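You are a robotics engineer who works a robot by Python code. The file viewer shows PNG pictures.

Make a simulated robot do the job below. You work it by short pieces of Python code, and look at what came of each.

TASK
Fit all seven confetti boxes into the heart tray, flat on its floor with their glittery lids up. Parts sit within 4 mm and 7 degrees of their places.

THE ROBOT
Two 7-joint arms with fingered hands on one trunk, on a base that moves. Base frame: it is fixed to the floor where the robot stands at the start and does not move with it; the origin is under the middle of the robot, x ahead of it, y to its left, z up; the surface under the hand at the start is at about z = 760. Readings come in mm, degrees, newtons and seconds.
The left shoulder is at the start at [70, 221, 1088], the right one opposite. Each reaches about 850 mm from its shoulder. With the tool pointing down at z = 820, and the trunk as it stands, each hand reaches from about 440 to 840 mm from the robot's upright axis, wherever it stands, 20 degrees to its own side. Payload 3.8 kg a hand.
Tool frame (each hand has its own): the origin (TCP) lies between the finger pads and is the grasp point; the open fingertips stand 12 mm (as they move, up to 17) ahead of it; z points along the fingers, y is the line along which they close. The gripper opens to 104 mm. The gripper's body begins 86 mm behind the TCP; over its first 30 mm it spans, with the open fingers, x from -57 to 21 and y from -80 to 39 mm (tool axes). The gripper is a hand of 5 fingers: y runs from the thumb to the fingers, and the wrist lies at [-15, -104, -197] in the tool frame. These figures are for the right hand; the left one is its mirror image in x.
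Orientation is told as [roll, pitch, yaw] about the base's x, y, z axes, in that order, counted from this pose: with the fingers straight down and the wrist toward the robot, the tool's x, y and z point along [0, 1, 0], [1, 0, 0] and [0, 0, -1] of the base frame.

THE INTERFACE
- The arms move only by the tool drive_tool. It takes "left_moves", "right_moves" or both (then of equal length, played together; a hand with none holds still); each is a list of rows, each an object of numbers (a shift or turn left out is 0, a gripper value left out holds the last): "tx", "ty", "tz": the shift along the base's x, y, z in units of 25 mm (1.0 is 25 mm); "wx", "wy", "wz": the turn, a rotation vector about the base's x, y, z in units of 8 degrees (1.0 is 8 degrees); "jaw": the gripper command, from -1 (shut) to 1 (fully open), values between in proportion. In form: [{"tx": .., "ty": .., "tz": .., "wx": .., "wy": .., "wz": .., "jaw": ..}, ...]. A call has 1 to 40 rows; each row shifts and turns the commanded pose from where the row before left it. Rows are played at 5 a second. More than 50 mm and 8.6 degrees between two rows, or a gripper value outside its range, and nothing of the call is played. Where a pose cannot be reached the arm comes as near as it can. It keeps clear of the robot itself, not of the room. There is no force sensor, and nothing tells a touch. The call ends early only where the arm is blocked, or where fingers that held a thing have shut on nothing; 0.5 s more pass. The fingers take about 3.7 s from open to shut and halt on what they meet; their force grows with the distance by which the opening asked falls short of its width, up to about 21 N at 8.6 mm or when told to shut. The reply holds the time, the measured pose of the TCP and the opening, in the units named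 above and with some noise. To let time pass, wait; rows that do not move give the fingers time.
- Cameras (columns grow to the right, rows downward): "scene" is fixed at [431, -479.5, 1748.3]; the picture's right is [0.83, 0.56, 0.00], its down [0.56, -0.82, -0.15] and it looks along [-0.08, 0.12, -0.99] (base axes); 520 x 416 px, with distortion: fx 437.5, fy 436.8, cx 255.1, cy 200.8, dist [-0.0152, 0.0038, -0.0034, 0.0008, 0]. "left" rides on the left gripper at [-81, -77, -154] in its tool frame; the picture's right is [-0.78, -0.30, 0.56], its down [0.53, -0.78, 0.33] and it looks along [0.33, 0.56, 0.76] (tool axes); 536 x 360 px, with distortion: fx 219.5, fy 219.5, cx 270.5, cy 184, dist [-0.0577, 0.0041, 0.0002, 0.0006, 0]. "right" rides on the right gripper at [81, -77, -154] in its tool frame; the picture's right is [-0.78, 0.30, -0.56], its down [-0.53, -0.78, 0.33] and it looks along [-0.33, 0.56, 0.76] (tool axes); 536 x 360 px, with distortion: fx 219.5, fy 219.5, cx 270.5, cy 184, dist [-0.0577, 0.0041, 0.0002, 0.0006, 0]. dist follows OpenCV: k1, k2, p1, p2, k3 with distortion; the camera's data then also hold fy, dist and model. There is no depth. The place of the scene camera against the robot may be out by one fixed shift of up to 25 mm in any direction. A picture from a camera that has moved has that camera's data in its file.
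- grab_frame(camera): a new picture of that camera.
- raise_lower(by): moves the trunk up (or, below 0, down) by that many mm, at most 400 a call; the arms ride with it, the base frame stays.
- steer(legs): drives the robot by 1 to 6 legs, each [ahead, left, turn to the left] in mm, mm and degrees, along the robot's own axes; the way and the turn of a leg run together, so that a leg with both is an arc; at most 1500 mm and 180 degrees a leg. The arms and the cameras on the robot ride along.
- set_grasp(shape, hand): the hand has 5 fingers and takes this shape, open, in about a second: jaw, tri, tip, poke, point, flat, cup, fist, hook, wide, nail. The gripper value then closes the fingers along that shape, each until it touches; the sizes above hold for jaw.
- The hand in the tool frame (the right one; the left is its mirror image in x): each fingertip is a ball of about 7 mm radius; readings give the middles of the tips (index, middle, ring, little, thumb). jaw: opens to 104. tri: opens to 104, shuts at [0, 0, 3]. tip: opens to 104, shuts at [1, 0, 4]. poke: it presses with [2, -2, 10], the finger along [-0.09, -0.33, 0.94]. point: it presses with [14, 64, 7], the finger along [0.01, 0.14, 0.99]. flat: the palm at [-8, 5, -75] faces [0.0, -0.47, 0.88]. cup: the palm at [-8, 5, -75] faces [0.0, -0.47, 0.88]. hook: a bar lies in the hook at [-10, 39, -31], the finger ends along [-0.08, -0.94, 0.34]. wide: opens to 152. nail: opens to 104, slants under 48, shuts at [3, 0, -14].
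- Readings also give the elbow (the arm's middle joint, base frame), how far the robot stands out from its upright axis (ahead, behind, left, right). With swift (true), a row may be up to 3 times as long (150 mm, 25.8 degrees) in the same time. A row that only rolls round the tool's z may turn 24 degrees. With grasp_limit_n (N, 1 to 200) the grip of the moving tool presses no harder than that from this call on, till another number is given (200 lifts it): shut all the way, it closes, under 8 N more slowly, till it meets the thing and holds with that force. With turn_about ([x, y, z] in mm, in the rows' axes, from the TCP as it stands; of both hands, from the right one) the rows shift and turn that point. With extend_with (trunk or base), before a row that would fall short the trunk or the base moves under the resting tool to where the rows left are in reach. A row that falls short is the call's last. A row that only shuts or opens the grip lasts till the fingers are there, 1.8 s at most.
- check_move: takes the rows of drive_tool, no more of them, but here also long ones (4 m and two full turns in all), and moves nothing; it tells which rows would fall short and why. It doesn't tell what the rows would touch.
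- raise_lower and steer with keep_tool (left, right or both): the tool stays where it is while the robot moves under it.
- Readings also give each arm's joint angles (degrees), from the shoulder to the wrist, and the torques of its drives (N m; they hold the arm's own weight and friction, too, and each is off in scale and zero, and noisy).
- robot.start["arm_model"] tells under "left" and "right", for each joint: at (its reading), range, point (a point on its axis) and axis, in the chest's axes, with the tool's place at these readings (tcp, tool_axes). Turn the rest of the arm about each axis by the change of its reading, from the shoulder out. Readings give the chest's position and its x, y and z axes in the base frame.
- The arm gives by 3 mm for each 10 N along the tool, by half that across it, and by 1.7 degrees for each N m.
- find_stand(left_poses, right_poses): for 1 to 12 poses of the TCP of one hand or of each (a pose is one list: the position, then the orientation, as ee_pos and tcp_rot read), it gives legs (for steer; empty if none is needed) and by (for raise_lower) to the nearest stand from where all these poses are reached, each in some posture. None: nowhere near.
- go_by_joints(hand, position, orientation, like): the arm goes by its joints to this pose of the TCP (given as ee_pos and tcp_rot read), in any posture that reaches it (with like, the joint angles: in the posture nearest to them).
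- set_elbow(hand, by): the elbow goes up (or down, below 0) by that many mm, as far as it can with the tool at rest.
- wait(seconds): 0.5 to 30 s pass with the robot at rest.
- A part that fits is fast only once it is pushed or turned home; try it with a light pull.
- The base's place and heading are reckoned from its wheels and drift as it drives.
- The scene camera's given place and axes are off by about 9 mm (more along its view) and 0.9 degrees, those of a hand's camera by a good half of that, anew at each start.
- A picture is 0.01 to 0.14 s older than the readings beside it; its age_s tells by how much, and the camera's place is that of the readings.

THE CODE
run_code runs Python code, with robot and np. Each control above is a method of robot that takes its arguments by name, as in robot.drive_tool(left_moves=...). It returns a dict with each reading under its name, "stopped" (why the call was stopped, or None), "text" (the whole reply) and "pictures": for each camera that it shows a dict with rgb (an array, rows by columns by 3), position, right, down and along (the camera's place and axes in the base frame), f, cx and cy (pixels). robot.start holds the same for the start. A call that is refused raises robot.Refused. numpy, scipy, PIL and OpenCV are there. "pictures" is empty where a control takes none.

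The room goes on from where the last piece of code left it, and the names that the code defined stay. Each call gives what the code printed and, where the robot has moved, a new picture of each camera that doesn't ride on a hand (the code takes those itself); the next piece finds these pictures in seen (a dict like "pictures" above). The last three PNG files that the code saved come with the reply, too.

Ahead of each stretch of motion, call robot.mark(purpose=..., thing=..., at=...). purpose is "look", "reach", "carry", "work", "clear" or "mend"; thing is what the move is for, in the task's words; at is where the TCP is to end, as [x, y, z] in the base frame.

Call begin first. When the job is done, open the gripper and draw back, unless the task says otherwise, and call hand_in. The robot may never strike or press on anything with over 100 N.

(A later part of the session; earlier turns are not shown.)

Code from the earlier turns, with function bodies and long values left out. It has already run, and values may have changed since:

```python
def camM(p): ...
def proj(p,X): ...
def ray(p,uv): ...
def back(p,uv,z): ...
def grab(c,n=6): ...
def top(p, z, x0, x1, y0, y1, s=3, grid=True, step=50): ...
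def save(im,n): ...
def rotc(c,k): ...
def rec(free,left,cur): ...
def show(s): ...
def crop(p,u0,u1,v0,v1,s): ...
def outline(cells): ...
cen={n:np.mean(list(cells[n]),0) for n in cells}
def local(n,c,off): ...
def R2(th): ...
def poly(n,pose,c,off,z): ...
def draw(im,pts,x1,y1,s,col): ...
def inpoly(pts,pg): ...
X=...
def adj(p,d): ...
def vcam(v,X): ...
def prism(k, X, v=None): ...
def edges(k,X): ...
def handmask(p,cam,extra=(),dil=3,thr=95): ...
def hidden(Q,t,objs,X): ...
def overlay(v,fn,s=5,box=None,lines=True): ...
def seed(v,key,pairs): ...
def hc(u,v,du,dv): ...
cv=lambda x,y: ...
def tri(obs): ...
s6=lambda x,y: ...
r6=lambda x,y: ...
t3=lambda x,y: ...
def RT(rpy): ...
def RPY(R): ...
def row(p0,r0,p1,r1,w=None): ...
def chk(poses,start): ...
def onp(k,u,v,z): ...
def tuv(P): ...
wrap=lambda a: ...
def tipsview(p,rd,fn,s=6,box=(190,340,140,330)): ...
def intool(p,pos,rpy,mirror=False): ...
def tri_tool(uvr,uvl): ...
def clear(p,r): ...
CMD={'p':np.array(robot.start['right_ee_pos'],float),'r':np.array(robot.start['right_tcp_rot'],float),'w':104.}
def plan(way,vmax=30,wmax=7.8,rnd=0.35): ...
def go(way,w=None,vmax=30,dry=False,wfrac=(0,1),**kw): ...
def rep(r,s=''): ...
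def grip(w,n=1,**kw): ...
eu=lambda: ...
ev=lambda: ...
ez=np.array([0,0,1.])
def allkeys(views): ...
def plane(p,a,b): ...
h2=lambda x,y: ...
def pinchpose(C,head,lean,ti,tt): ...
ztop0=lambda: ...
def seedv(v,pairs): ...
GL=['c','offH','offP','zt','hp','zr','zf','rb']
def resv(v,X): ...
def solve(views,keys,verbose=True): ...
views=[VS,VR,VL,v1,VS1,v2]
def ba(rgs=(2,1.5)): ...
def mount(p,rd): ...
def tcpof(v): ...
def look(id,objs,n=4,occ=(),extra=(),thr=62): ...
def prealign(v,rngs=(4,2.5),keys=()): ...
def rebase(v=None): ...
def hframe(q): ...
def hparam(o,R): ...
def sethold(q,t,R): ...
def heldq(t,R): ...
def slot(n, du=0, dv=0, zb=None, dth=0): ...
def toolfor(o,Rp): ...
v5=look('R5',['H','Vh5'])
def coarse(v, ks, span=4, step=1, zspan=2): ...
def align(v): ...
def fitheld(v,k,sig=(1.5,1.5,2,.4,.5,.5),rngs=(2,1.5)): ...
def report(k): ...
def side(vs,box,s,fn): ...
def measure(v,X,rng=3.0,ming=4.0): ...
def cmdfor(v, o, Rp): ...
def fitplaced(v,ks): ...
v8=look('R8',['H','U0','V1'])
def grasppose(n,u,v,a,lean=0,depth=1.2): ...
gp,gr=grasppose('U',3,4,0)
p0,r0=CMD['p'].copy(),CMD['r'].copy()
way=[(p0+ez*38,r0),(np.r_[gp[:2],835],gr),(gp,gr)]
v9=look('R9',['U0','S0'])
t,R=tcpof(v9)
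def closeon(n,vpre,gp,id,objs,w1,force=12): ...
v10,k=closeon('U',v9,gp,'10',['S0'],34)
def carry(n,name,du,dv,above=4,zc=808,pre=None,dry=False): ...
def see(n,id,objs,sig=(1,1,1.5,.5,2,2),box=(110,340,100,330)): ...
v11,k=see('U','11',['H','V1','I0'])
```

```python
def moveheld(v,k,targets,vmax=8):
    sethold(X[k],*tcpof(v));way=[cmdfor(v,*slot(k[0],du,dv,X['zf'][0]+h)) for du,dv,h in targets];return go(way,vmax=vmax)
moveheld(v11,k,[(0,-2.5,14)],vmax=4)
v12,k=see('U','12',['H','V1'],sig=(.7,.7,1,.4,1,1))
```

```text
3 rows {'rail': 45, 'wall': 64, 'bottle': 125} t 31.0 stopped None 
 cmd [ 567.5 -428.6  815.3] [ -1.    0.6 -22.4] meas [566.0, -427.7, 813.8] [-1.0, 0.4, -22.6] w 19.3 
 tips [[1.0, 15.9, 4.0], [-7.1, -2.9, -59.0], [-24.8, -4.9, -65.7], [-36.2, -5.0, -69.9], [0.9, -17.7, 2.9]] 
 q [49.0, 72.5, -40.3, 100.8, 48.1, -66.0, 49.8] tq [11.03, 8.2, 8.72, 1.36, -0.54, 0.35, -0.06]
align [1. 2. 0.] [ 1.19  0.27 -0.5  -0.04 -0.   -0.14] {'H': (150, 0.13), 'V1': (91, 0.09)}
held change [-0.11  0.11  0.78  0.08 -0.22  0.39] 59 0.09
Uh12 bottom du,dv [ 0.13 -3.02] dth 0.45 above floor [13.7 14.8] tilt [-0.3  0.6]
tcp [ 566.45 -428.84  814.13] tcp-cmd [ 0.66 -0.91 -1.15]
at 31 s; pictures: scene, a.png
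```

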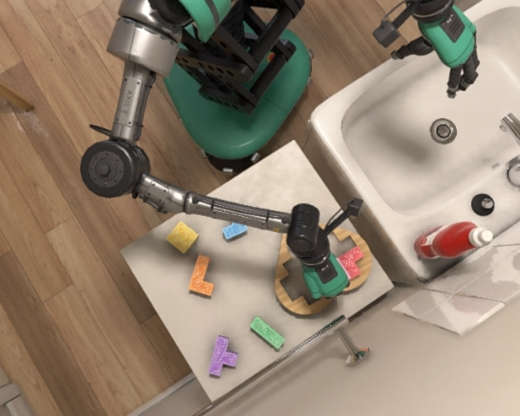

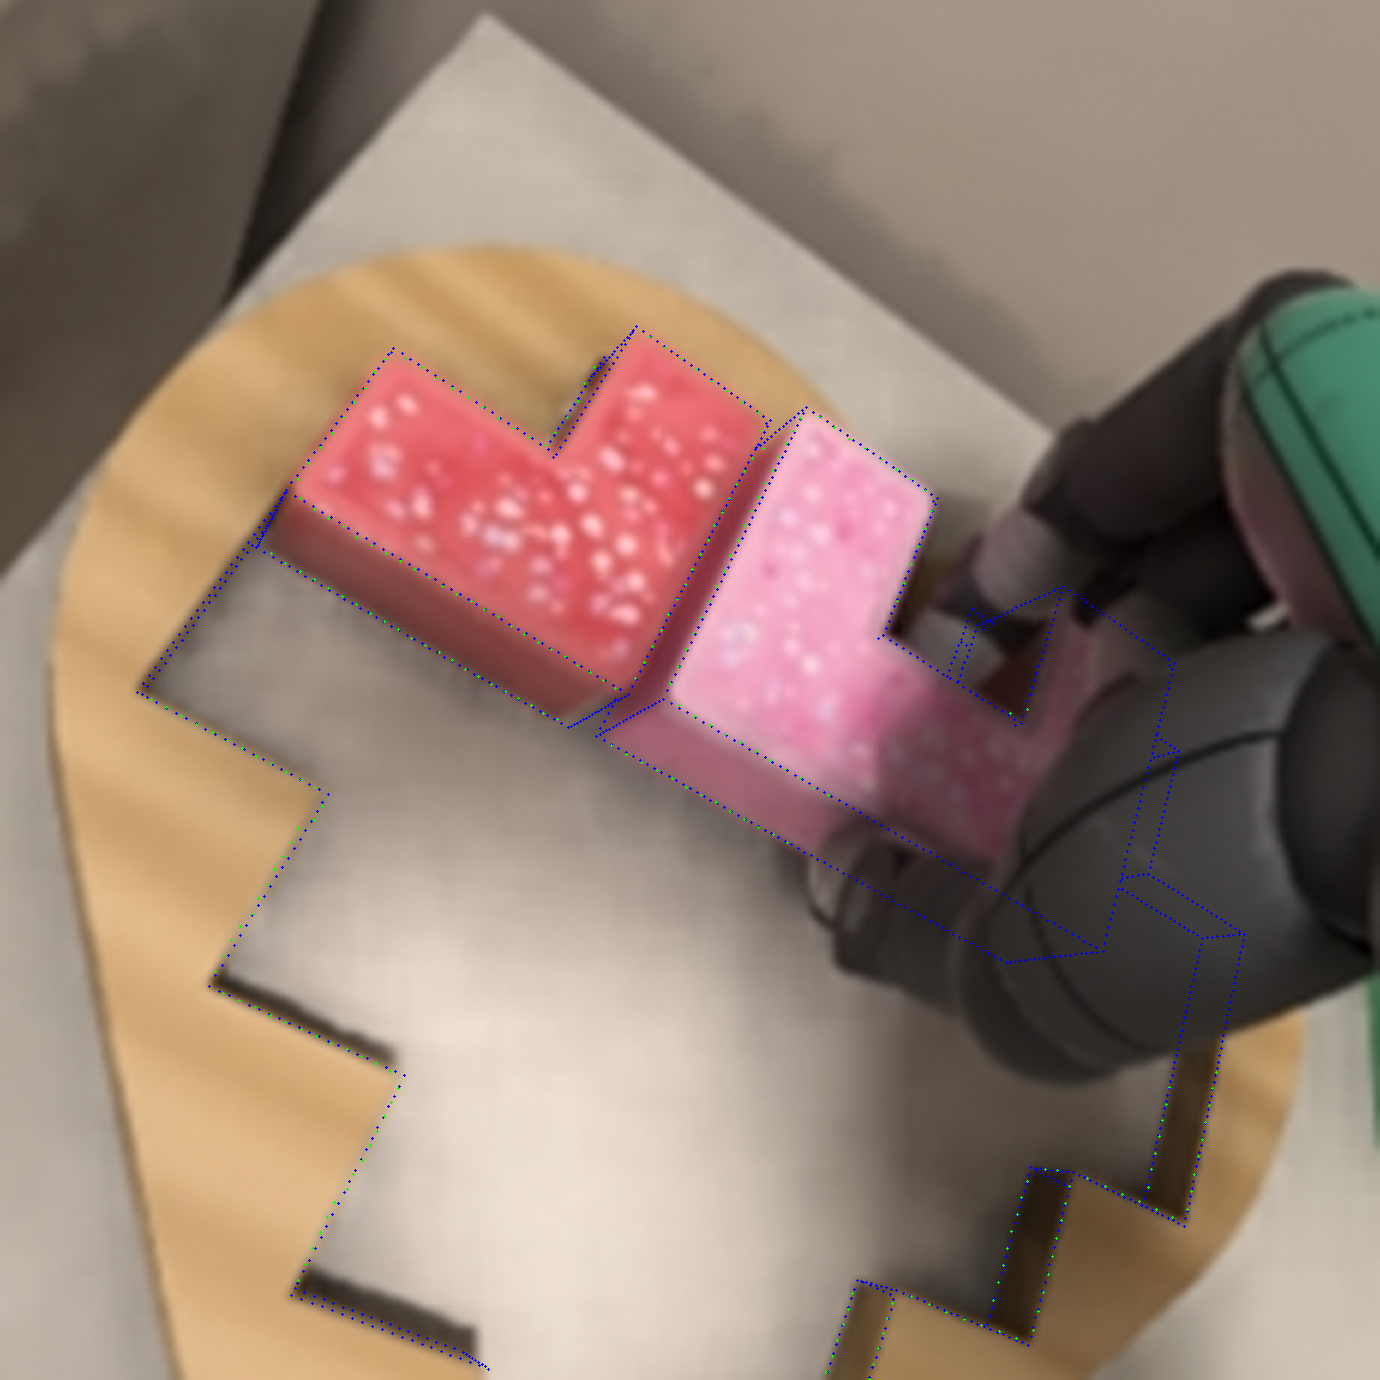

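```python
moveheld(v12,k,[(-.1,-2.2,8)],vmax=5)
v13,k=see('U','13',['H','V1'],sig=(.7,.7,1,1,2,2))
```

```text
3 rows {'rail': 45, 'wall': 64, 'bottle': 125} t 32.1 stopped None 
 cmd [ 568.2 -428.7  808.9] [ -0.5   0.1 -22.9] meas [567.4, -429.9, 807.7] [-0.5, 0.3, -23.1] w 19.3 
 tips [[1.0, 15.9, 4.0], [-7.1, -2.9, -59.0], [-24.8, -4.9, -65.7], [-36.2, -5.0, -69.9], [0.9, -17.7, 2.9]] 
 q [48.2, 72.4, -40.3, 100.4, 47.5, -64.7, 50.8] tq [10.95, 8.59, 8.36, 1.3, -0.59, 0.33, -0.04]
align [1. 1. 2.] [-0.08  1.01  0.41 -0.05 -0.09 -0.18] {'H': (153, 0.12), 'V1': (96, 0.13)}
held change [ 0.04  0.06  0.08  0.33 -0.13  0.4 ] 62 0.08
Uh13 bottom du,dv [ 0.32 -1.62] dth 0.04 above floor [8.3 8.8] tilt [0.1 0.5]
tcp [ 567.59 -429.7   808.02] tcp-cmd [ 1.1  -0.14 -0.88]
at 32 s; pictures: scene, a.png
```

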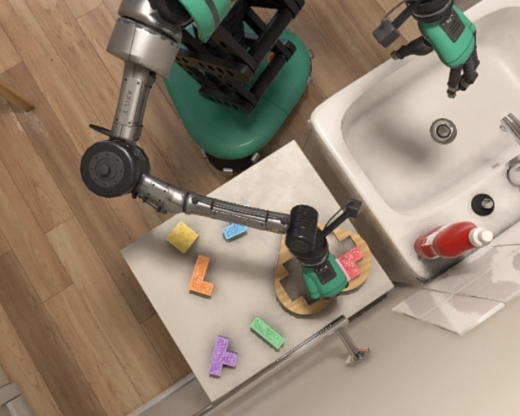

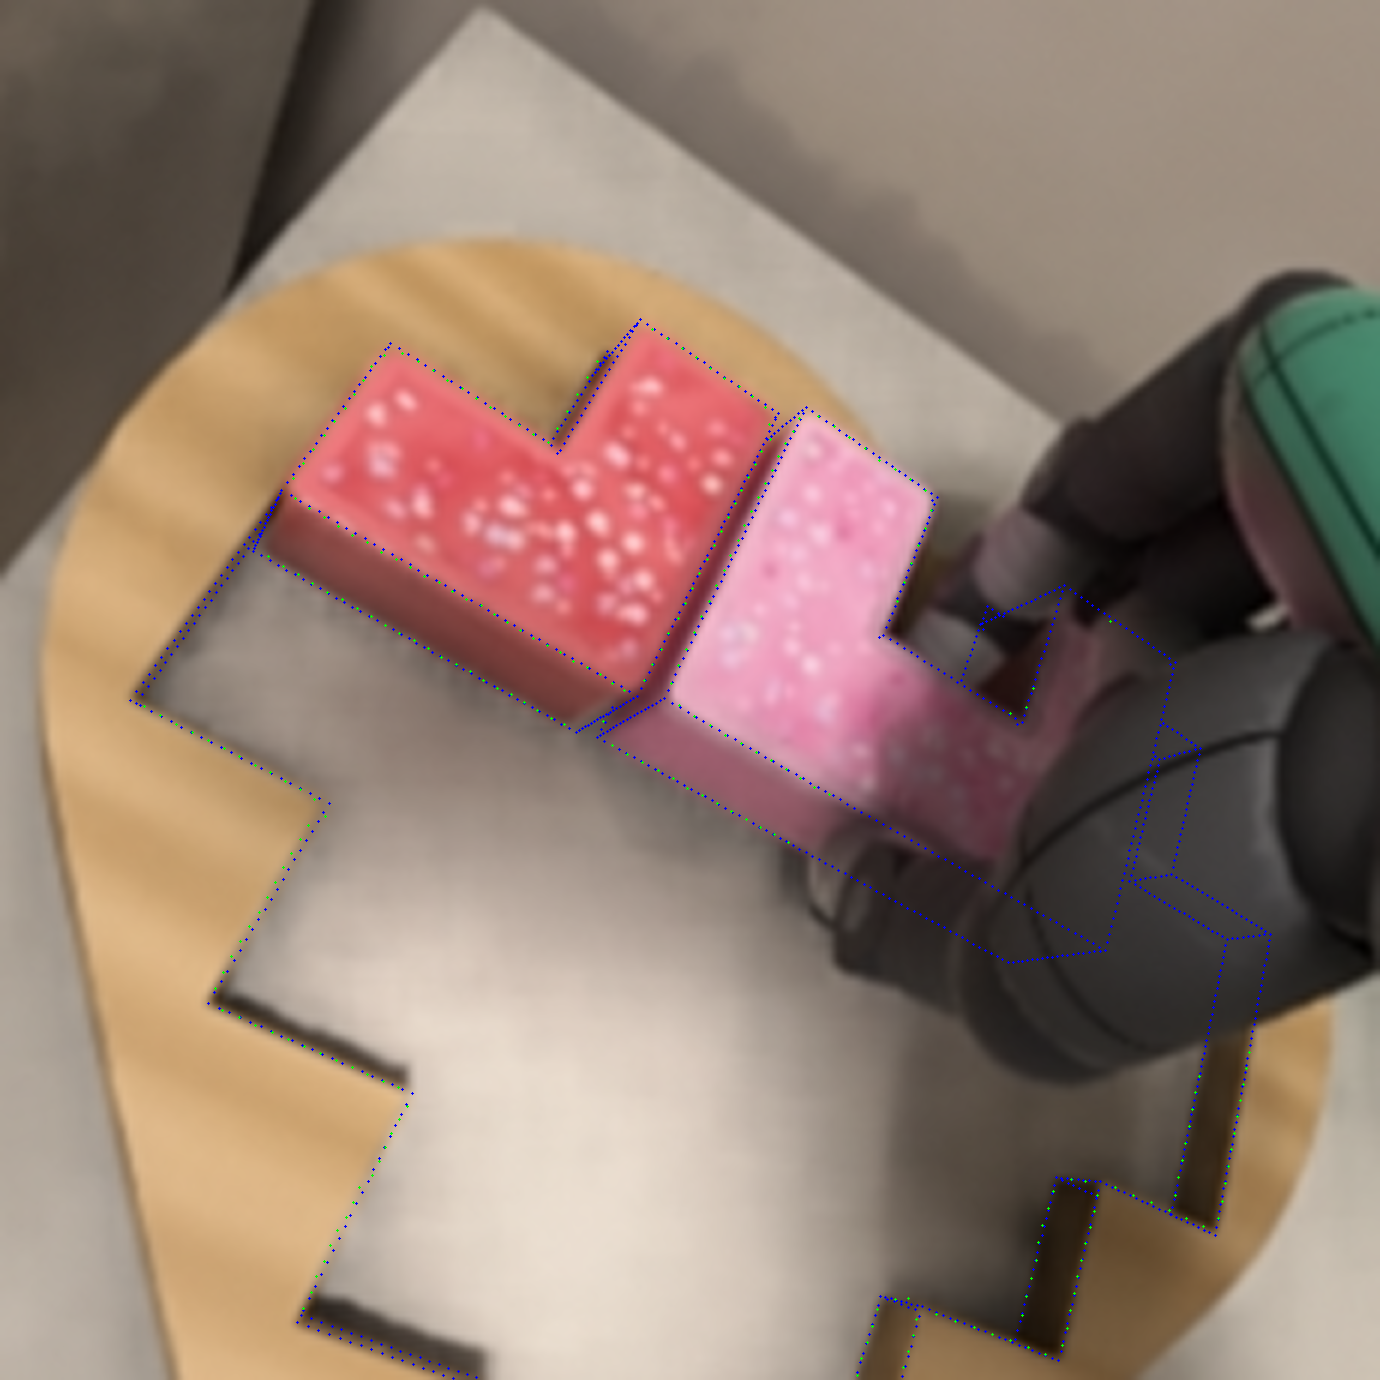

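```python
def shiftheld(v,k,targets,vmax=5):
    o,R=hframe(X[k]);b=o-R[:,2]*X['hp'][0];sethold(X[k],*tcpof(v))
    way=[(v['cmd'][0]+(onp('H',*cen[k[0]],X['zf'][0]+h)+eu()*du+ev()*dv-b),v['cmd'][1]) for du,dv,h in targets];return go(way,vmax=vmax)
shiftheld(v13,k,[(-.5,.8,2.6)])
v14,k=see('U','14',['H','V1'],sig=(.7,.7,1,.5,1,1))
```

```text
3 rows {'rail': 49, 'wall': 61, 'bottle': 123} t 33.0 stopped None 
 cmd [ 570.7 -428.9  802.9] [ -0.5   0.1 -22.9] meas [571.6, -429.1, 803.1] [-0.5, 0.3, -23.1] w 19.3 
 tips [[1.0, 15.9, 4.0], [-7.1, -2.9, -59.0], [-24.8, -4.9, -65.7], [-36.2, -5.0, -69.9], [0.9, -17.7, 2.9]] 
 q [48.3, 71.4, -40.6, 99.4, 46.9, -64.5, 50.5] tq [10.31, 8.68, 8.59, 1.45, -0.61, 0.57, -0.02]
align [0. 1. 1.] [ 0.55  0.35  0.77  0.04 -0.02 -0.02] {'H': (152, 0.15), 'V1': (98, 0.12)}
held change [-0.02  0.01  0.15  0.06 -0.16  0.02] 60 0.06
Uh14 bottom du,dv [-0.62  1.37] dth 0.14 above floor [3.1 3.9] tilt [-0.1  0.5]
tcp [ 570.73 -429.93  802.89] tcp-cmd [ 0.89  0.42 -0.05]
at 33 s; pictures: scene, a.png
```

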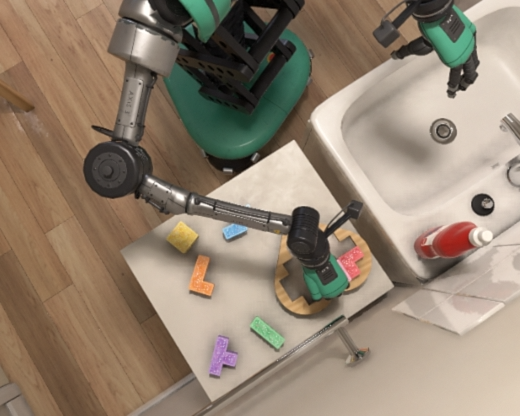

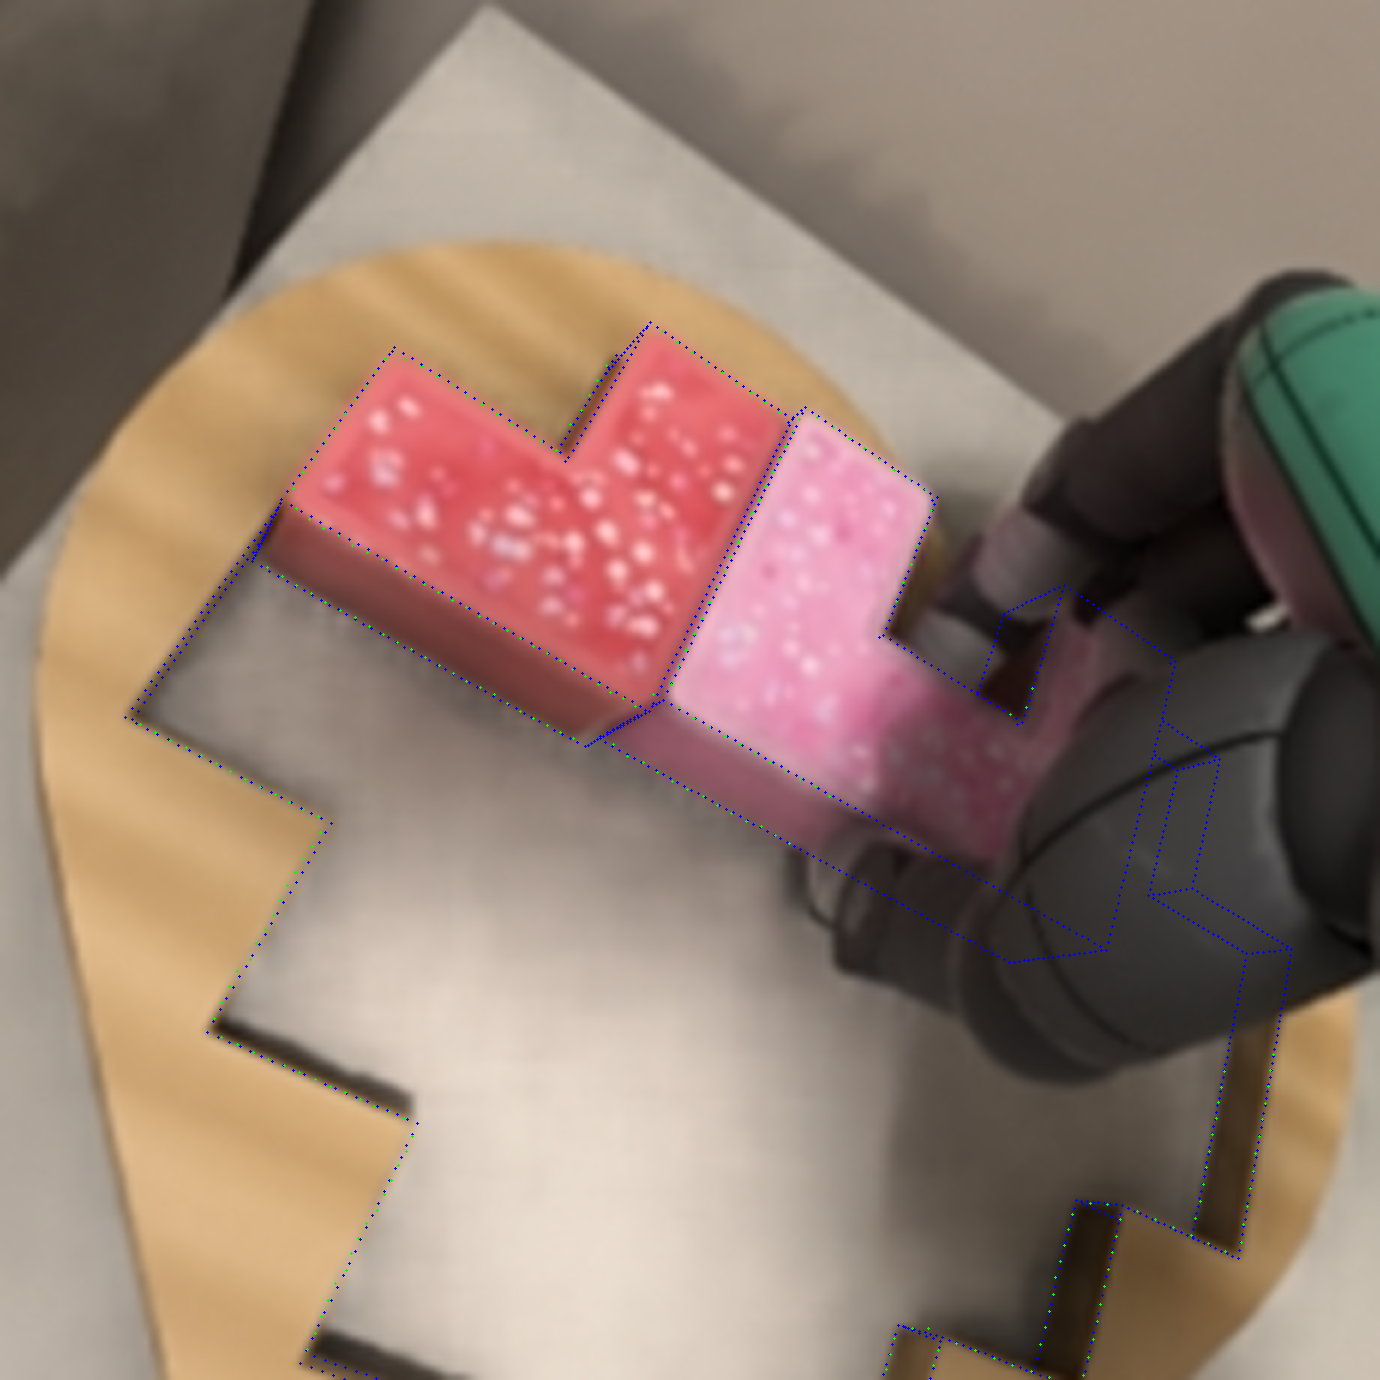

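```python
def release(n,name,w,id,objs,d=(0,0,0),box=(110,340,100,330)):
    robot.mark(purpose='clear',thing=name,at=[float(x) for x in CMD['p']+ez*30])
    if np.any(d): go([(CMD['p']+d,CMD['r'])],w=w)
    else: grip(w)
    k=n+'1';X[k]=np.r_[onp('H',*cen[n],0)[:2],X['H'][2]]
    v=look('R'+id,objs+[k]);fitplaced(v,[k]);overlay(v,'a.png',8,box);return v
v15=release('U','pink U confetti box',36,'15',['H','V1'])
views.append(v15);ba((1.5,1.5));report('V1');report('U1')
```

```text
grip t 34.8 stopped None 
 cmd [ 570.7 -428.9  802.9] [ -0.5   0.1 -22.9] meas [571.7, -429.2, 803.2] [-0.5, 0.3, -23.1] w 34.1 
 tips [[0.2, 24.6, 3.5], [-7.9, -4.4, -48.4], [-25.5, -7.0, -55.9], [-35.7, -7.8, -63.2], [0.0, -26.7, 3.7]] 
 q [48.3, 71.4, -40.6, 99.4, 46.9, -64.4, 50.5] tq [10.49, 8.77, 8.3, 1.65, -0.48, 0.4, -0.01]
align [0. 1. 1.] [ 0.51  0.18  0.76  0.01 -0.02 -0.05] {'H': (151, 0.12), 'V1': (98, 0.13)}
74 0.04 U1 du,dv [-0.55  1.39] dth 0.29
c [25.94] +- [0.06]
offH [0.56] +- [0.03]
offP [-0.31] +- [0.05]
zt [757.65] +- [0.84]
hp [24.78] +- [0.25]
zr [787.16] +- [0.81]
zf [775.73] +- [0.83]
rb [0.54] +- [0.24]
scene [ 3.33 15.22 10.39 -0.31 -0.5  -0.06] +- [7.84 6.46 2.63 0.39 0.46 0.17]
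right [ 4.12 -0.85 -2.67  0.21  0.26  0.28] +- [0.6  0.42 0.67 0.1  0.06 0.11]
left [ 2.35 -1.85  0.88 -0.16  0.04 -0.06] +- [1.84 1.75 2.29 0.24 0.26 0.22]
H [ 545.55 -418.26  -23.17] +- [0.33 0.34 0.14]
I0 [ 538.39 -600.93  -94.27] +- [0.52 0.48 0.19]
V0 [ 463.78 -562.38  158.15] +- [0.43 0.4  0.35]
T0 [ 487.14 -696.8  -159.73] +- [0.71 0.67 0.29]
L0 [ 354.67 -585.53   18.07] +- [0.55 0.58 0.47]
O0 [ 270.69 -538.42   -3.84] +- [0.57 0.64 0.57]
S0 [ 351.76 -441.13   59.07] +- [0.37 0.4  0.2 ]
U0 [ 381.92 -318.51   90.27] +- [0.44 0.42 0.19]
v_R0 [-0.2   0.23  0.3  -0.01 -0.03  0.  ]
v_R1 [-0.45  0.09 -0.98 -0.02  0.01  0.01]
v_R2 [ 0.46  0.51  0.26 -0.01 -0.03 -0.05]
v_R3 [-0.11 -0.73 -0.27  0.04  0.03  0.02]
Vh5 [ 594.86 -379.19  -23.43  822.12   -0.1     1.62] +- [0.72 0.51 0.94 0.47 1.13 1.46]
v_R5 [ 0.42 -1.23  0.09  0.    0.05  0.02]
V1 [ 601.21 -376.51  -23.26] +- [0.44 0.46 0.29]
v_R8 [0.35 0.72 0.64 0.03 0.02 0.01]
v_R9 [-0.3   0.23 -0.82 -0.02 -0.07  0.03]
U1 [ 580.12 -432.62  -22.9 ] +- [0.41 0.46 0.46]
v_R15 [ 0.06  0.14  0.69 -0.01  0.04 -0.03]
R8 {'H': (265, 0.16), 'U0': (27, 0.11), 'V1': (60, 0.1)}
R9 {'U0': (88, 0.09), 'S0': (105, 0.18)}
R15 {'H': (150, 0.13), 'V1': (98, 0.14), 'U1': (73, 0.05)}
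V1 du,dv [0.25 0.14] dth -0.09
U1 du,dv [-0.4   1.11] dth 0.27
at 35 s; pictures: scene, a.png
```

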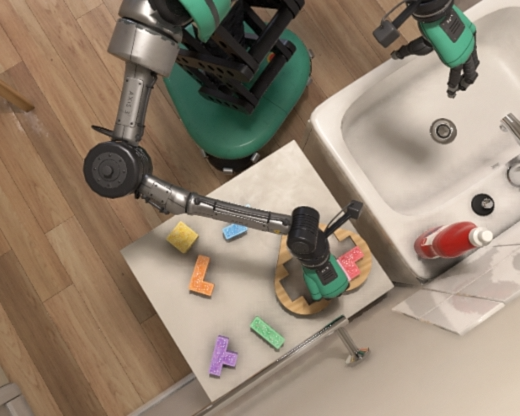

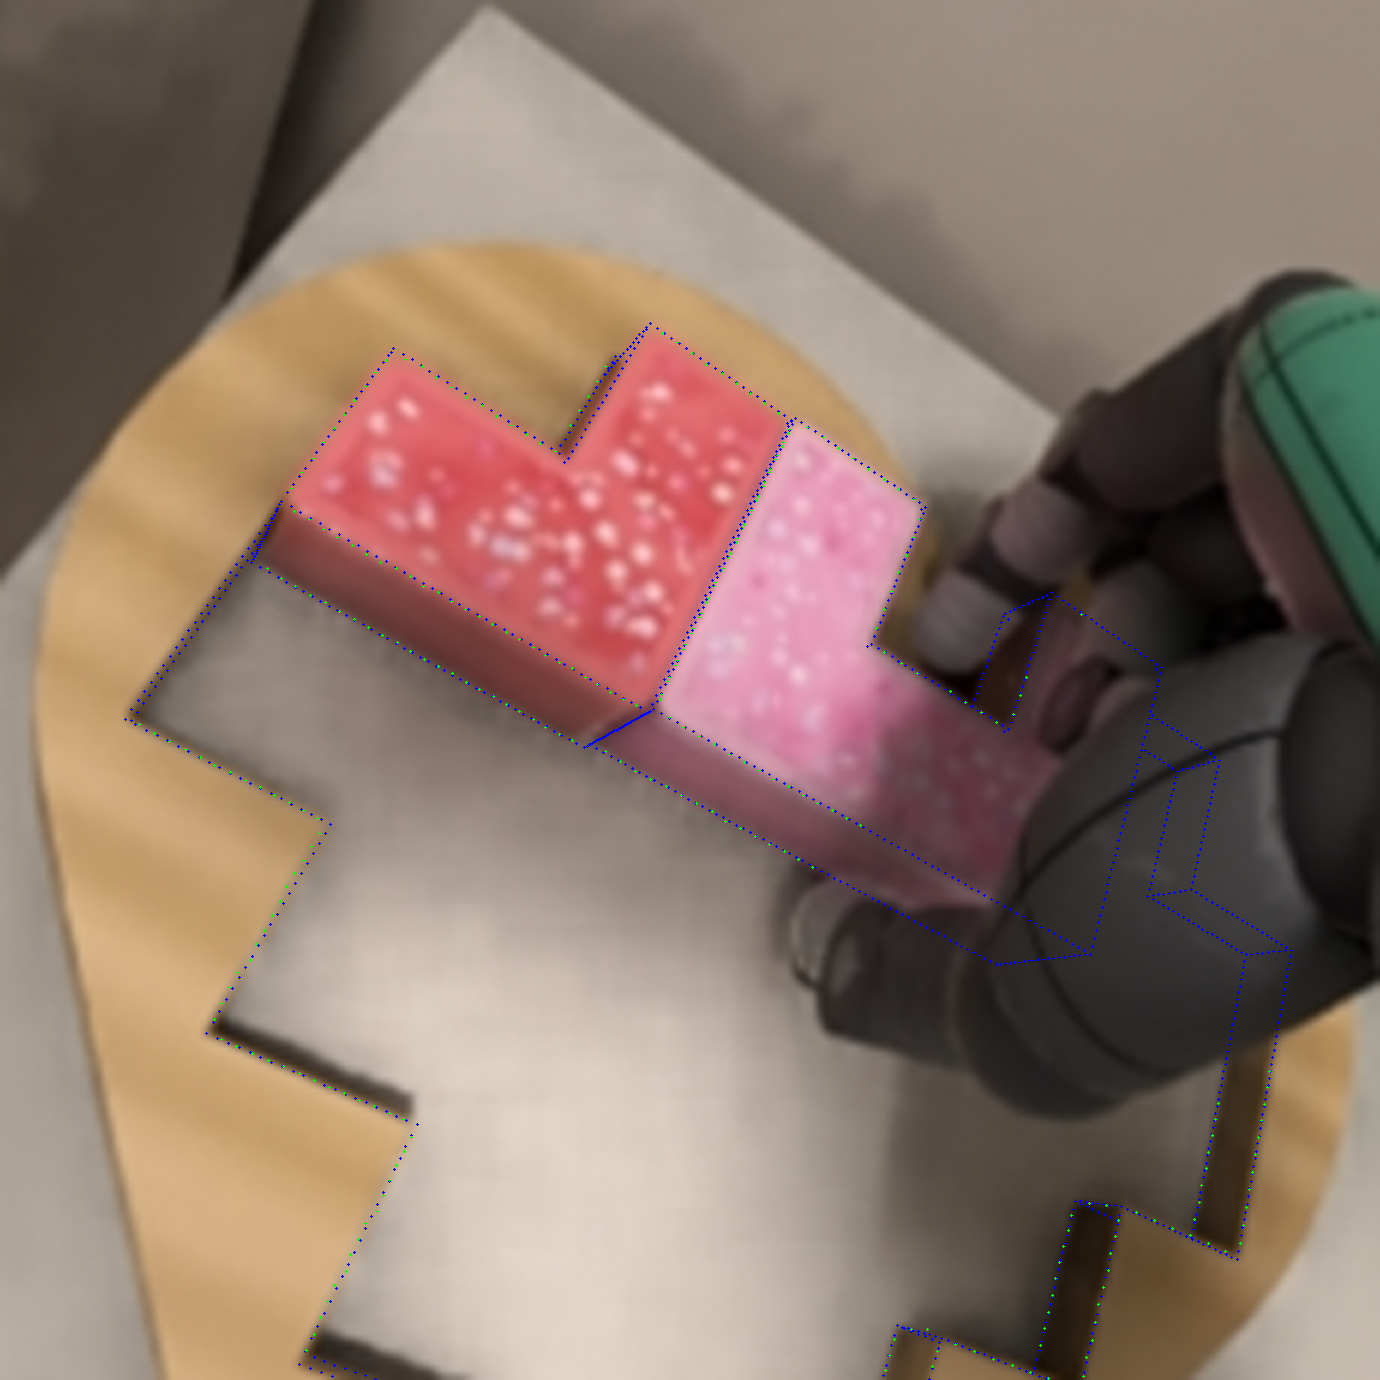

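```python
v5['objs']=['H','U0'];v5['occ']=['Vh5']
gp,gr=grasppose('I',1,3,90,depth=0.8);print(gp,gr,clear(gp,gr))
p0,r0=CMD['p'].copy(),CMD['r'].copy()
way=[(p0+ez*30,r0),(p0+ez*28+eu()*90-ev()*5,(r0+gr)/2),(gp+ez*27-ev()*2,gr),(gp,gr)]
Q=go(way,dry=True,vmax=22);print(np.round(np.array([tuv(q[:3]) for q in Q])))
```

```text
[ 539.14062874 -600.98104526  781.62836263] [ 0.          0.         -4.26840014] {'rail': np.float64(38.70661406798658), 'wall': np.float64(26.631115953482478), 'bottle': np.float64(285.99286376803644)}
13 rows {'rail': 18, 'wall': 27, 'bottle': 123} every row is in reach
[[ -0.  27. 803.]
 [ -0.  27. 811.]
 [  1.  27. 827.]
 [ 19.  26. 833.]
 [ 39.  25. 832.]
 [ 60.  24. 832.]
 [ 80.  25. 830.]
 [ 99.  29. 827.]
 [118.  37. 823.]
 [135.  46. 818.]
 [153.  55. 813.]
 [169.  64. 806.]
 [171.  65. 790.]
 [171.  66. 782.]]
at 35 s; pictures: scene
```

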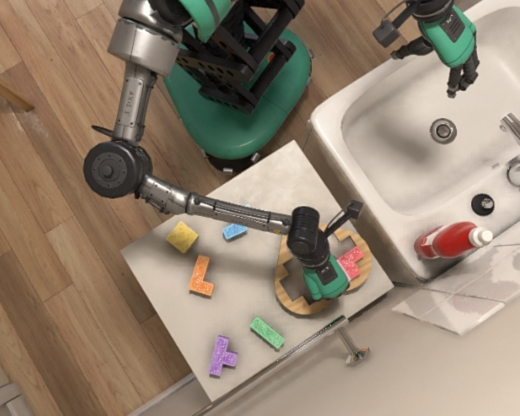

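```python
robot.mark(purpose='reach',thing='green bar confetti box',at=[float(x) for x in gp])
way=[(p0+ez*30,r0),(p0+ez*28+eu()*90-ev()*5,(r0+gr)/2),(gp+ez*20,gr)]
go(way,vmax=22,w=92,wfrac=(0,.5))
v16=look('R16',['H','V1','U1','I0']);align(v16);t,R=tcpof(v16);print(t-CMD['p'],RPY(R)-gr)
overlay(v16,'a.png',4,[0,380,60,360])
```

```text
12 rows {'rail': 21, 'wall': 27, 'bottle': 123} t 37.7 stopped None 
 cmd [ 539.1 -601.   801.6] [ 0.   0.  -4.3] meas [537.3, -601.0, 801.5] [0.0, 0.1, -4.5] w 90.0 
 tips [[-0.3, 53.5, 3.4], [-7.9, -4.4, -48.4], [-25.1, -6.7, -54.3], [-36.9, -9.2, -61.2], [-0.2, -53.7, 3.1]] 
 q [42.7, 80.9, -36.3, 71.6, 91.2, -46.1, -11.6] tq [8.44, 13.7, 7.68, 0.72, 0.07, 0.74, 0.01]
align [2. 2. 0.] [ 0.69  1.21 -0.44 -0.24  0.04 -0.11] {'H': (121, 0.27), 'V1': (70, 0.15), 'U1': (214, 0.13), 'I0': (101, 0.16)}
[-1.07588131 -0.64759719 -0.20236968] [-0.07123942  0.28976184 -0.35636894]
at 38 s; pictures: scene, a.png
```

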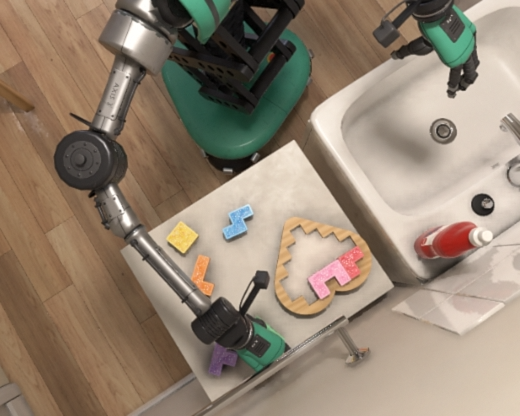

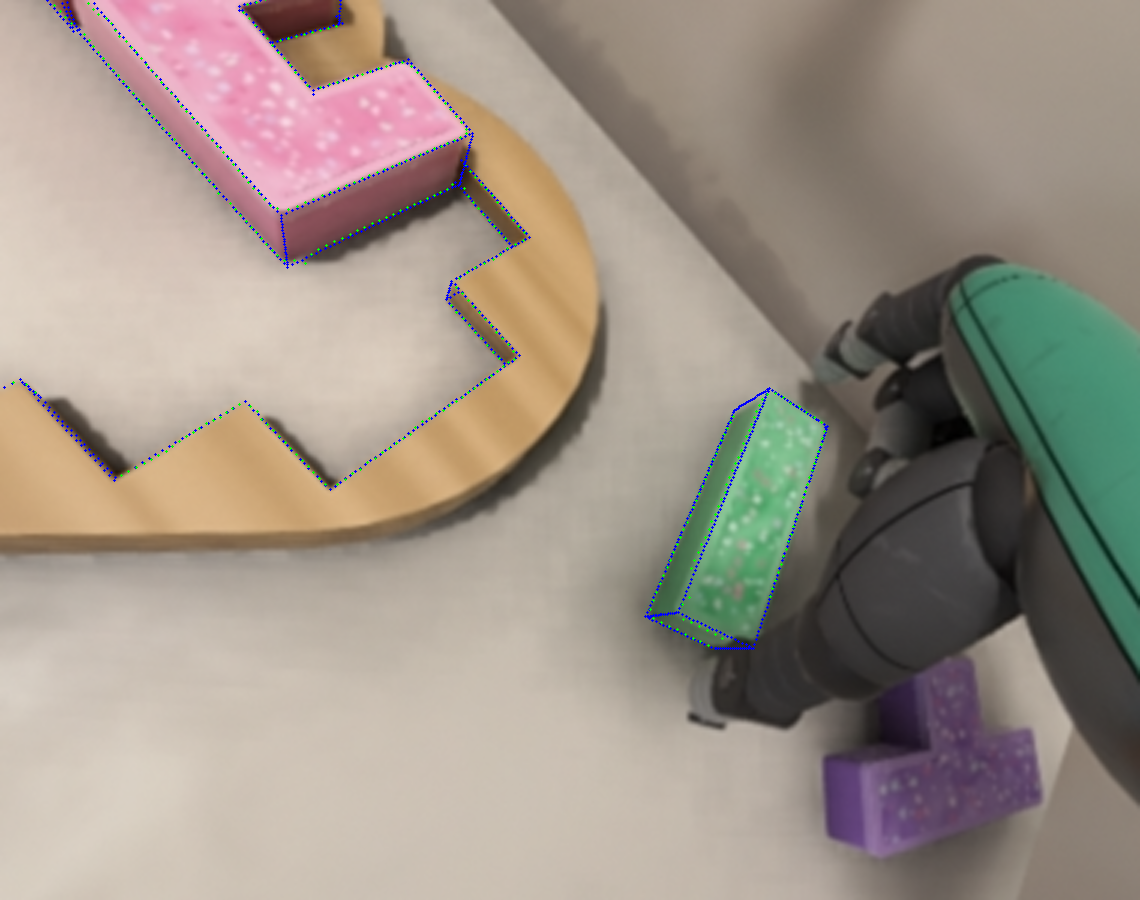

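```python
v16['objs'].append('T0');views.append(v16)
def baq():
    for i in range(2):
        for v in views: measure(v,X,1.5)
        solve(views,allkeys(views),False)
    print({k:round(float(X[k][0]),2) for k in GL},np.round(X['H'],2),np.round(X['right'],2))
    for n in 'VUILOST':
        if n+'1' in X: report(n+'1')
baq()
def pick(n,vpre,gp,gr,id,objs,force=12,w1=None):
    t,R=tcpof(vpre)
    go([(CMD['p']+(gp-t),RPY(RT(gr)@R.T@RT(CMD['r'])))],vmax=14,grasp_limit_n=force,w=w1,wfrac=(.6,1))
    grip(0)
    k=n+'h'+id;X[k]=np.r_[X[n+'0'],ztop0(),0,0]
    v=look('R'+id,objs+[k])
    if objs: align(v)
    sethold(X[k],*tcpof(v));print('tcp-gp',tcpof(v)[0]-gp)
    fitheld(v,k,(2,2,3,.3,.5,.5),(3,2,1.5));sethold(X[k],*tcpof(v));overlay(v,'a.png',8,[170,330,140,310])
    return v,k
gp,gr=grasppose('I',1,3,90,depth=0.8)
v17,k=pick('I',v16,gp,gr,'17',['H','U1','T0'])
```

```text
{'c': 25.9, 'offH': 0.56, 'offP': -0.31, 'zt': 758.04, 'hp': 24.74, 'zr': 787.5, 'zf': 776.18, 'rb': 0.48} [ 545.47 -418.14  -23.1 ] [ 4.28 -0.54 -2.83  0.26  0.26  0.23]
V1 du,dv [0.03 0.21] dth 0.27
U1 du,dv [-0.68  1.09] dth 0.1
3 rows {'rail': 21, 'wall': 27, 'bottle': 286} t 38.6 stopped None 
 cmd [ 539.8 -600.4  782.3] [-0.  -0.2 -3.9] meas [539.5, -601.7, 782.1] [-0.4, -0.1, -4.2] w 90.0 
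 tips [[-0.3, 53.5, 3.4], [-7.9, -4.4, -48.4], [-25.1, -6.7, -54.3], [-36.9, -9.2, -61.2], [-0.2, -53.7, 3.1]] 
 q [41.7, 79.1, -36.7, 70.1, 90.9, -44.0, -13.1] tq [9.13, 13.15, 7.85, 0.57, 0.07, 0.71, 0.02]
grip t 40.2 stopped None 
 cmd [ 539.8 -600.4  782.3] [-0.  -0.2 -3.9] meas [539.6, -601.6, 782.3] [-0.4, -0.1, -4.2] w 72.2 
 tips [[-0.1, 43.5, 4.4], [-7.9, -4.0, -54.1], [-25.1, -6.5, -61.0], [-36.1, -8.1, -66.0], [0.2, -42.6, 2.5]] 
 q [41.6, 79.2, -36.7, 70.2, 90.9, -44.0, -13.1] tq [8.74, 13.65, 7.87, 0.61, 0.16, 0.65, -0.03]
align [-1. -1.  0.] [-0.28 -1.38  0.2   0.02 -0.15 -0.11] {'H': (140, 0.22), 'U1': (240, 0.08), 'T0': (78, 0.1)}
tcp-gp [ 1.16561273 -0.31532828 -0.07015596]
held change [ 2.51 -0.17 -0.12  0.03 -0.12 -0.07] 56 0.1
Ih17 bottom du,dv [221.54  67.62] dth -71.18 above floor [-18.2 -18. ] tilt [-0.1 -0.1]
at 40 s; pictures: scene, a.png
```

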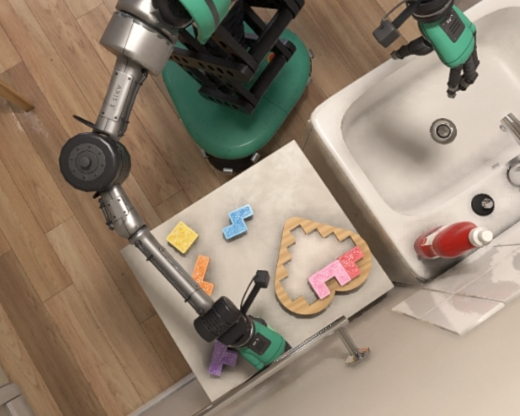

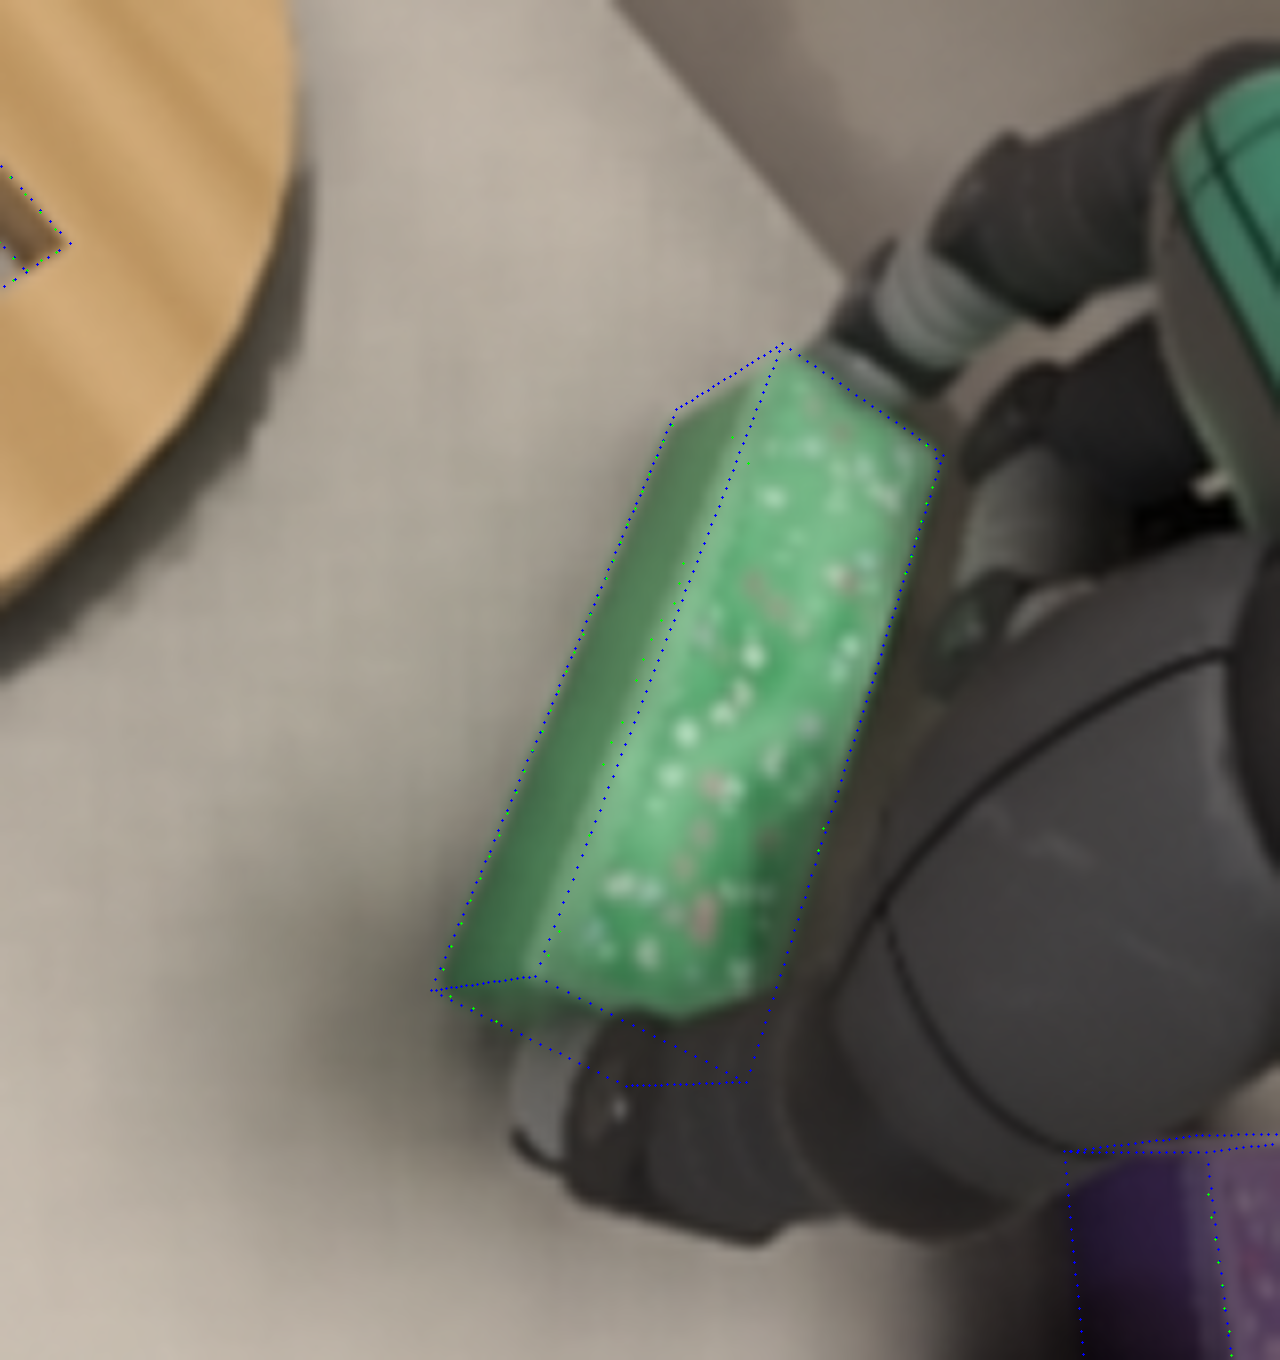

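```python
p0,r0=CMD['p'].copy(),CMD['r'].copy()
hp_,hr_=toolfor(*slot('I',3,-3.5,X['zr'][0]+3.5))
way=[(p0+ez*18-ev()*8,r0),(p0+ez*50-ev()*85-eu()*30,r0+[0,0,20]),(hp_+ez*20-ev()*12+eu()*10,hr_),(hp_,hr_)]
go(way,dry=True)
robot.mark(purpose='carry',thing='green bar confetti box',at=[float(x) for x in toolfor(*slot('I'))[0]])
go(way)
v18,k=see('I','18',['H','V1','U1'])
```

```text
13 rows {'rail': 30, 'wall': 27, 'bottle': 80} every row is in reach
13 rows {'rail': 30, 'wall': 27, 'bottle': 80} t 43.3 stopped None 
 cmd [ 561.4 -372.5  814.8] [-0.2  0.  67.1] meas [560.2, -373.7, 817.4] [-0.4, -0.1, 67.1] w 72.1 
 tips [[-0.1, 43.5, 4.4], [-8.2, -2.6, -59.6], [-25.3, -3.8, -66.2], [-36.6, -5.5, -71.0], [0.2, -42.6, 2.5]] 
 q [59.3, 60.5, -39.6, 73.6, 101.3, -78.5, -66.1] tq [12.16, 7.32, 7.3, 2.66, 0.63, 0.32, 0.03]
align [ 1.  0. -1.] [-0.1   0.35 -0.15  0.19 -0.16  0.02] {'H': (110, 0.14), 'V1': (2, 0.49), 'U1': (66, 0.12)}
held change [-0.23 -0.02 -0.01  0.17 -0.33  0.34] 75 0.11
Ih18 bottom du,dv [ 4.41 -4.47] dth 0.13 above floor [16.6 16.9] tilt [-0.2  0.2]
tcp [ 560.27 -373.32  816.6 ] tcp-cmd [ 1.19 -0.71  1.76]
at 43 s; pictures: scene, a.png
```

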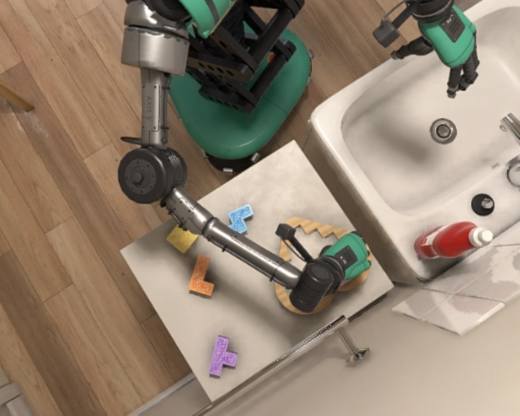

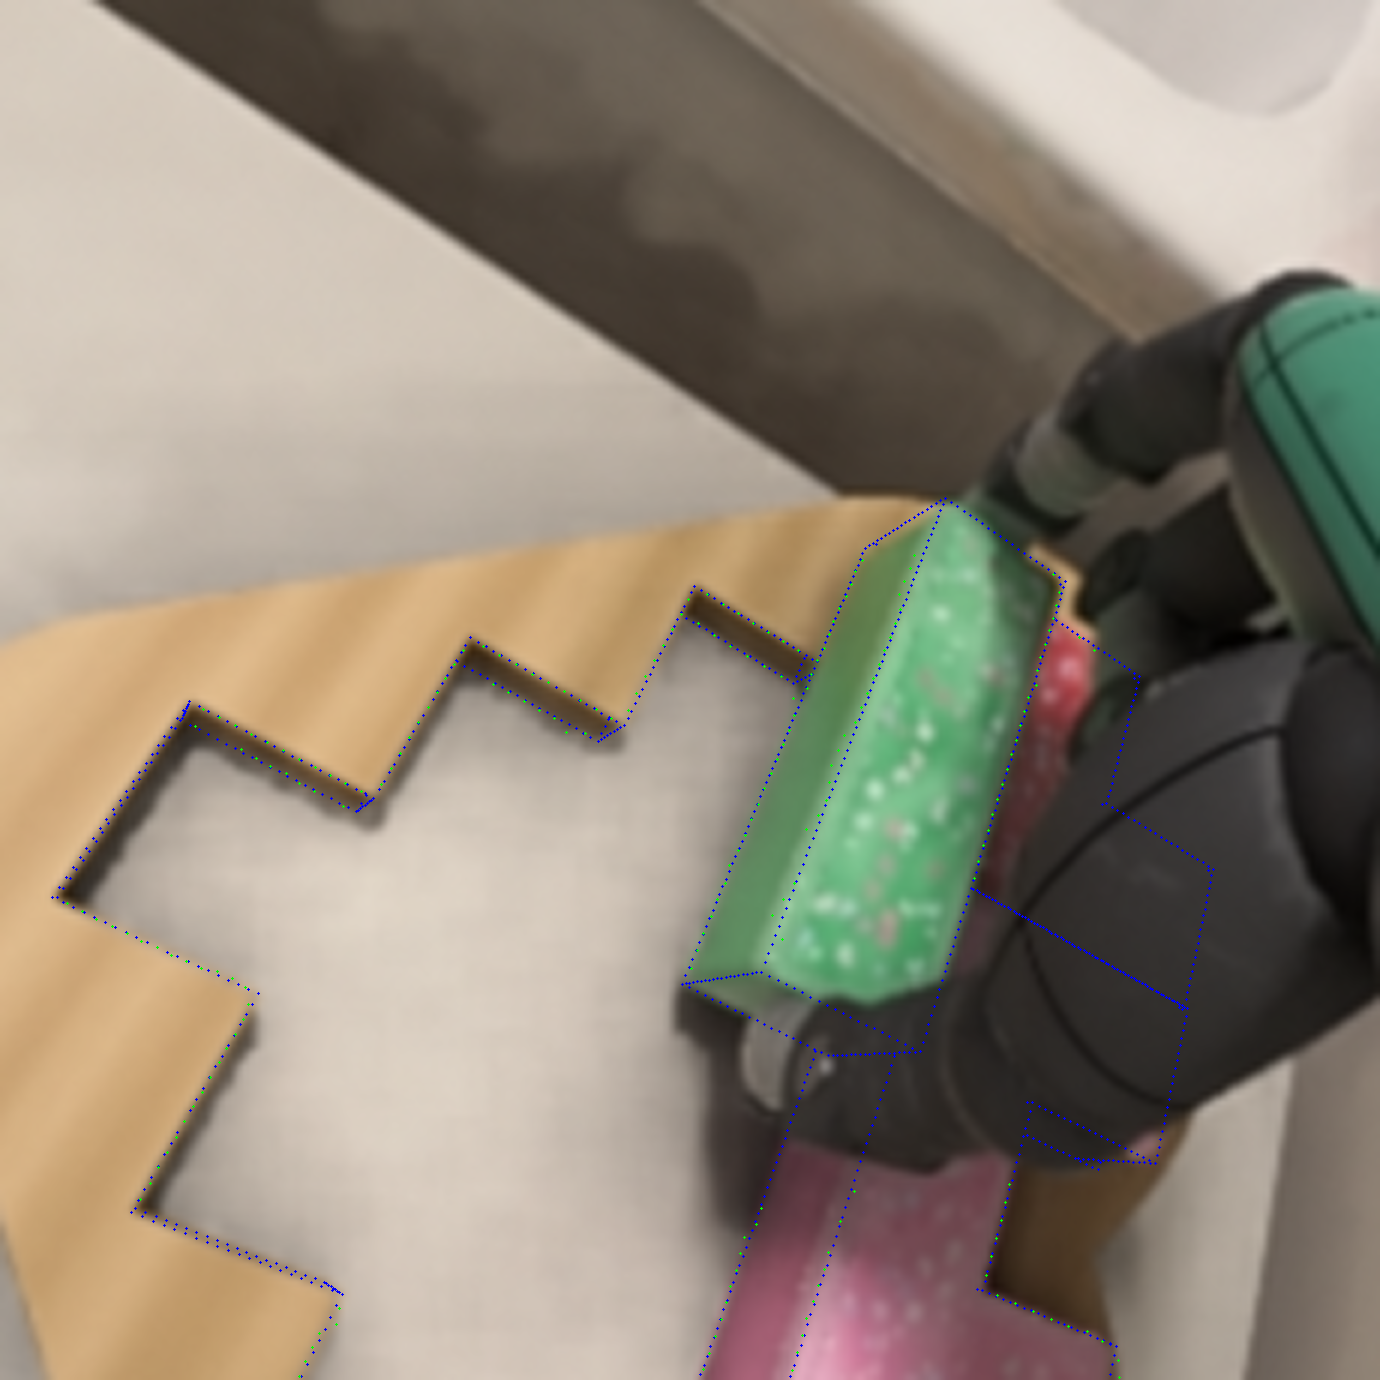

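```python
shiftheld(v18,k,[(2.5,.4,13.5)],vmax=5)
v19,k=see('I','19',['H','V1','U1'],sig=(.5,.5,1,.3,.7,.7))
```

```text
3 rows {'rail': 30, 'wall': 91, 'bottle': 76} t 44.4 stopped None 
 cmd [ 566.6 -372.7  811.6] [-0.2  0.  67.1] meas [566.0, -372.5, 810.7] [-0.4, -0.1, 67.1] w 72.8 
 tips [[-0.1, 43.5, 4.4], [-8.2, -2.6, -59.6], [-25.3, -3.8, -66.2], [-36.6, -5.5, -71.0], [-0.1, -42.4, 2.3]] 
 q [59.9, 59.1, -40.0, 71.9, 100.5, -78.4, -66.7] tq [12.41, 7.63, 7.45, 2.87, 0.71, 0.29, 0.03]
align [-1.  0.  1.] [ 0.58  0.77  0.89  0.08 -0.11 -0.04] {'H': (120, 0.15), 'V1': (1, 0.43), 'U1': (69, 0.09)}
held change [ 0.55 -0.19  1.19  0.2  -0.14 -0.04] 78 0.16
Ih19 bottom du,dv [1.07 0.63] dth 1.23 above floor [11.3 11.9] tilt [-0.4  0.2]
tcp [ 565.72 -371.98  811.26] tcp-cmd [-0.28 -1.09 -0.33]
at 44 s; pictures: scene, a.png
```

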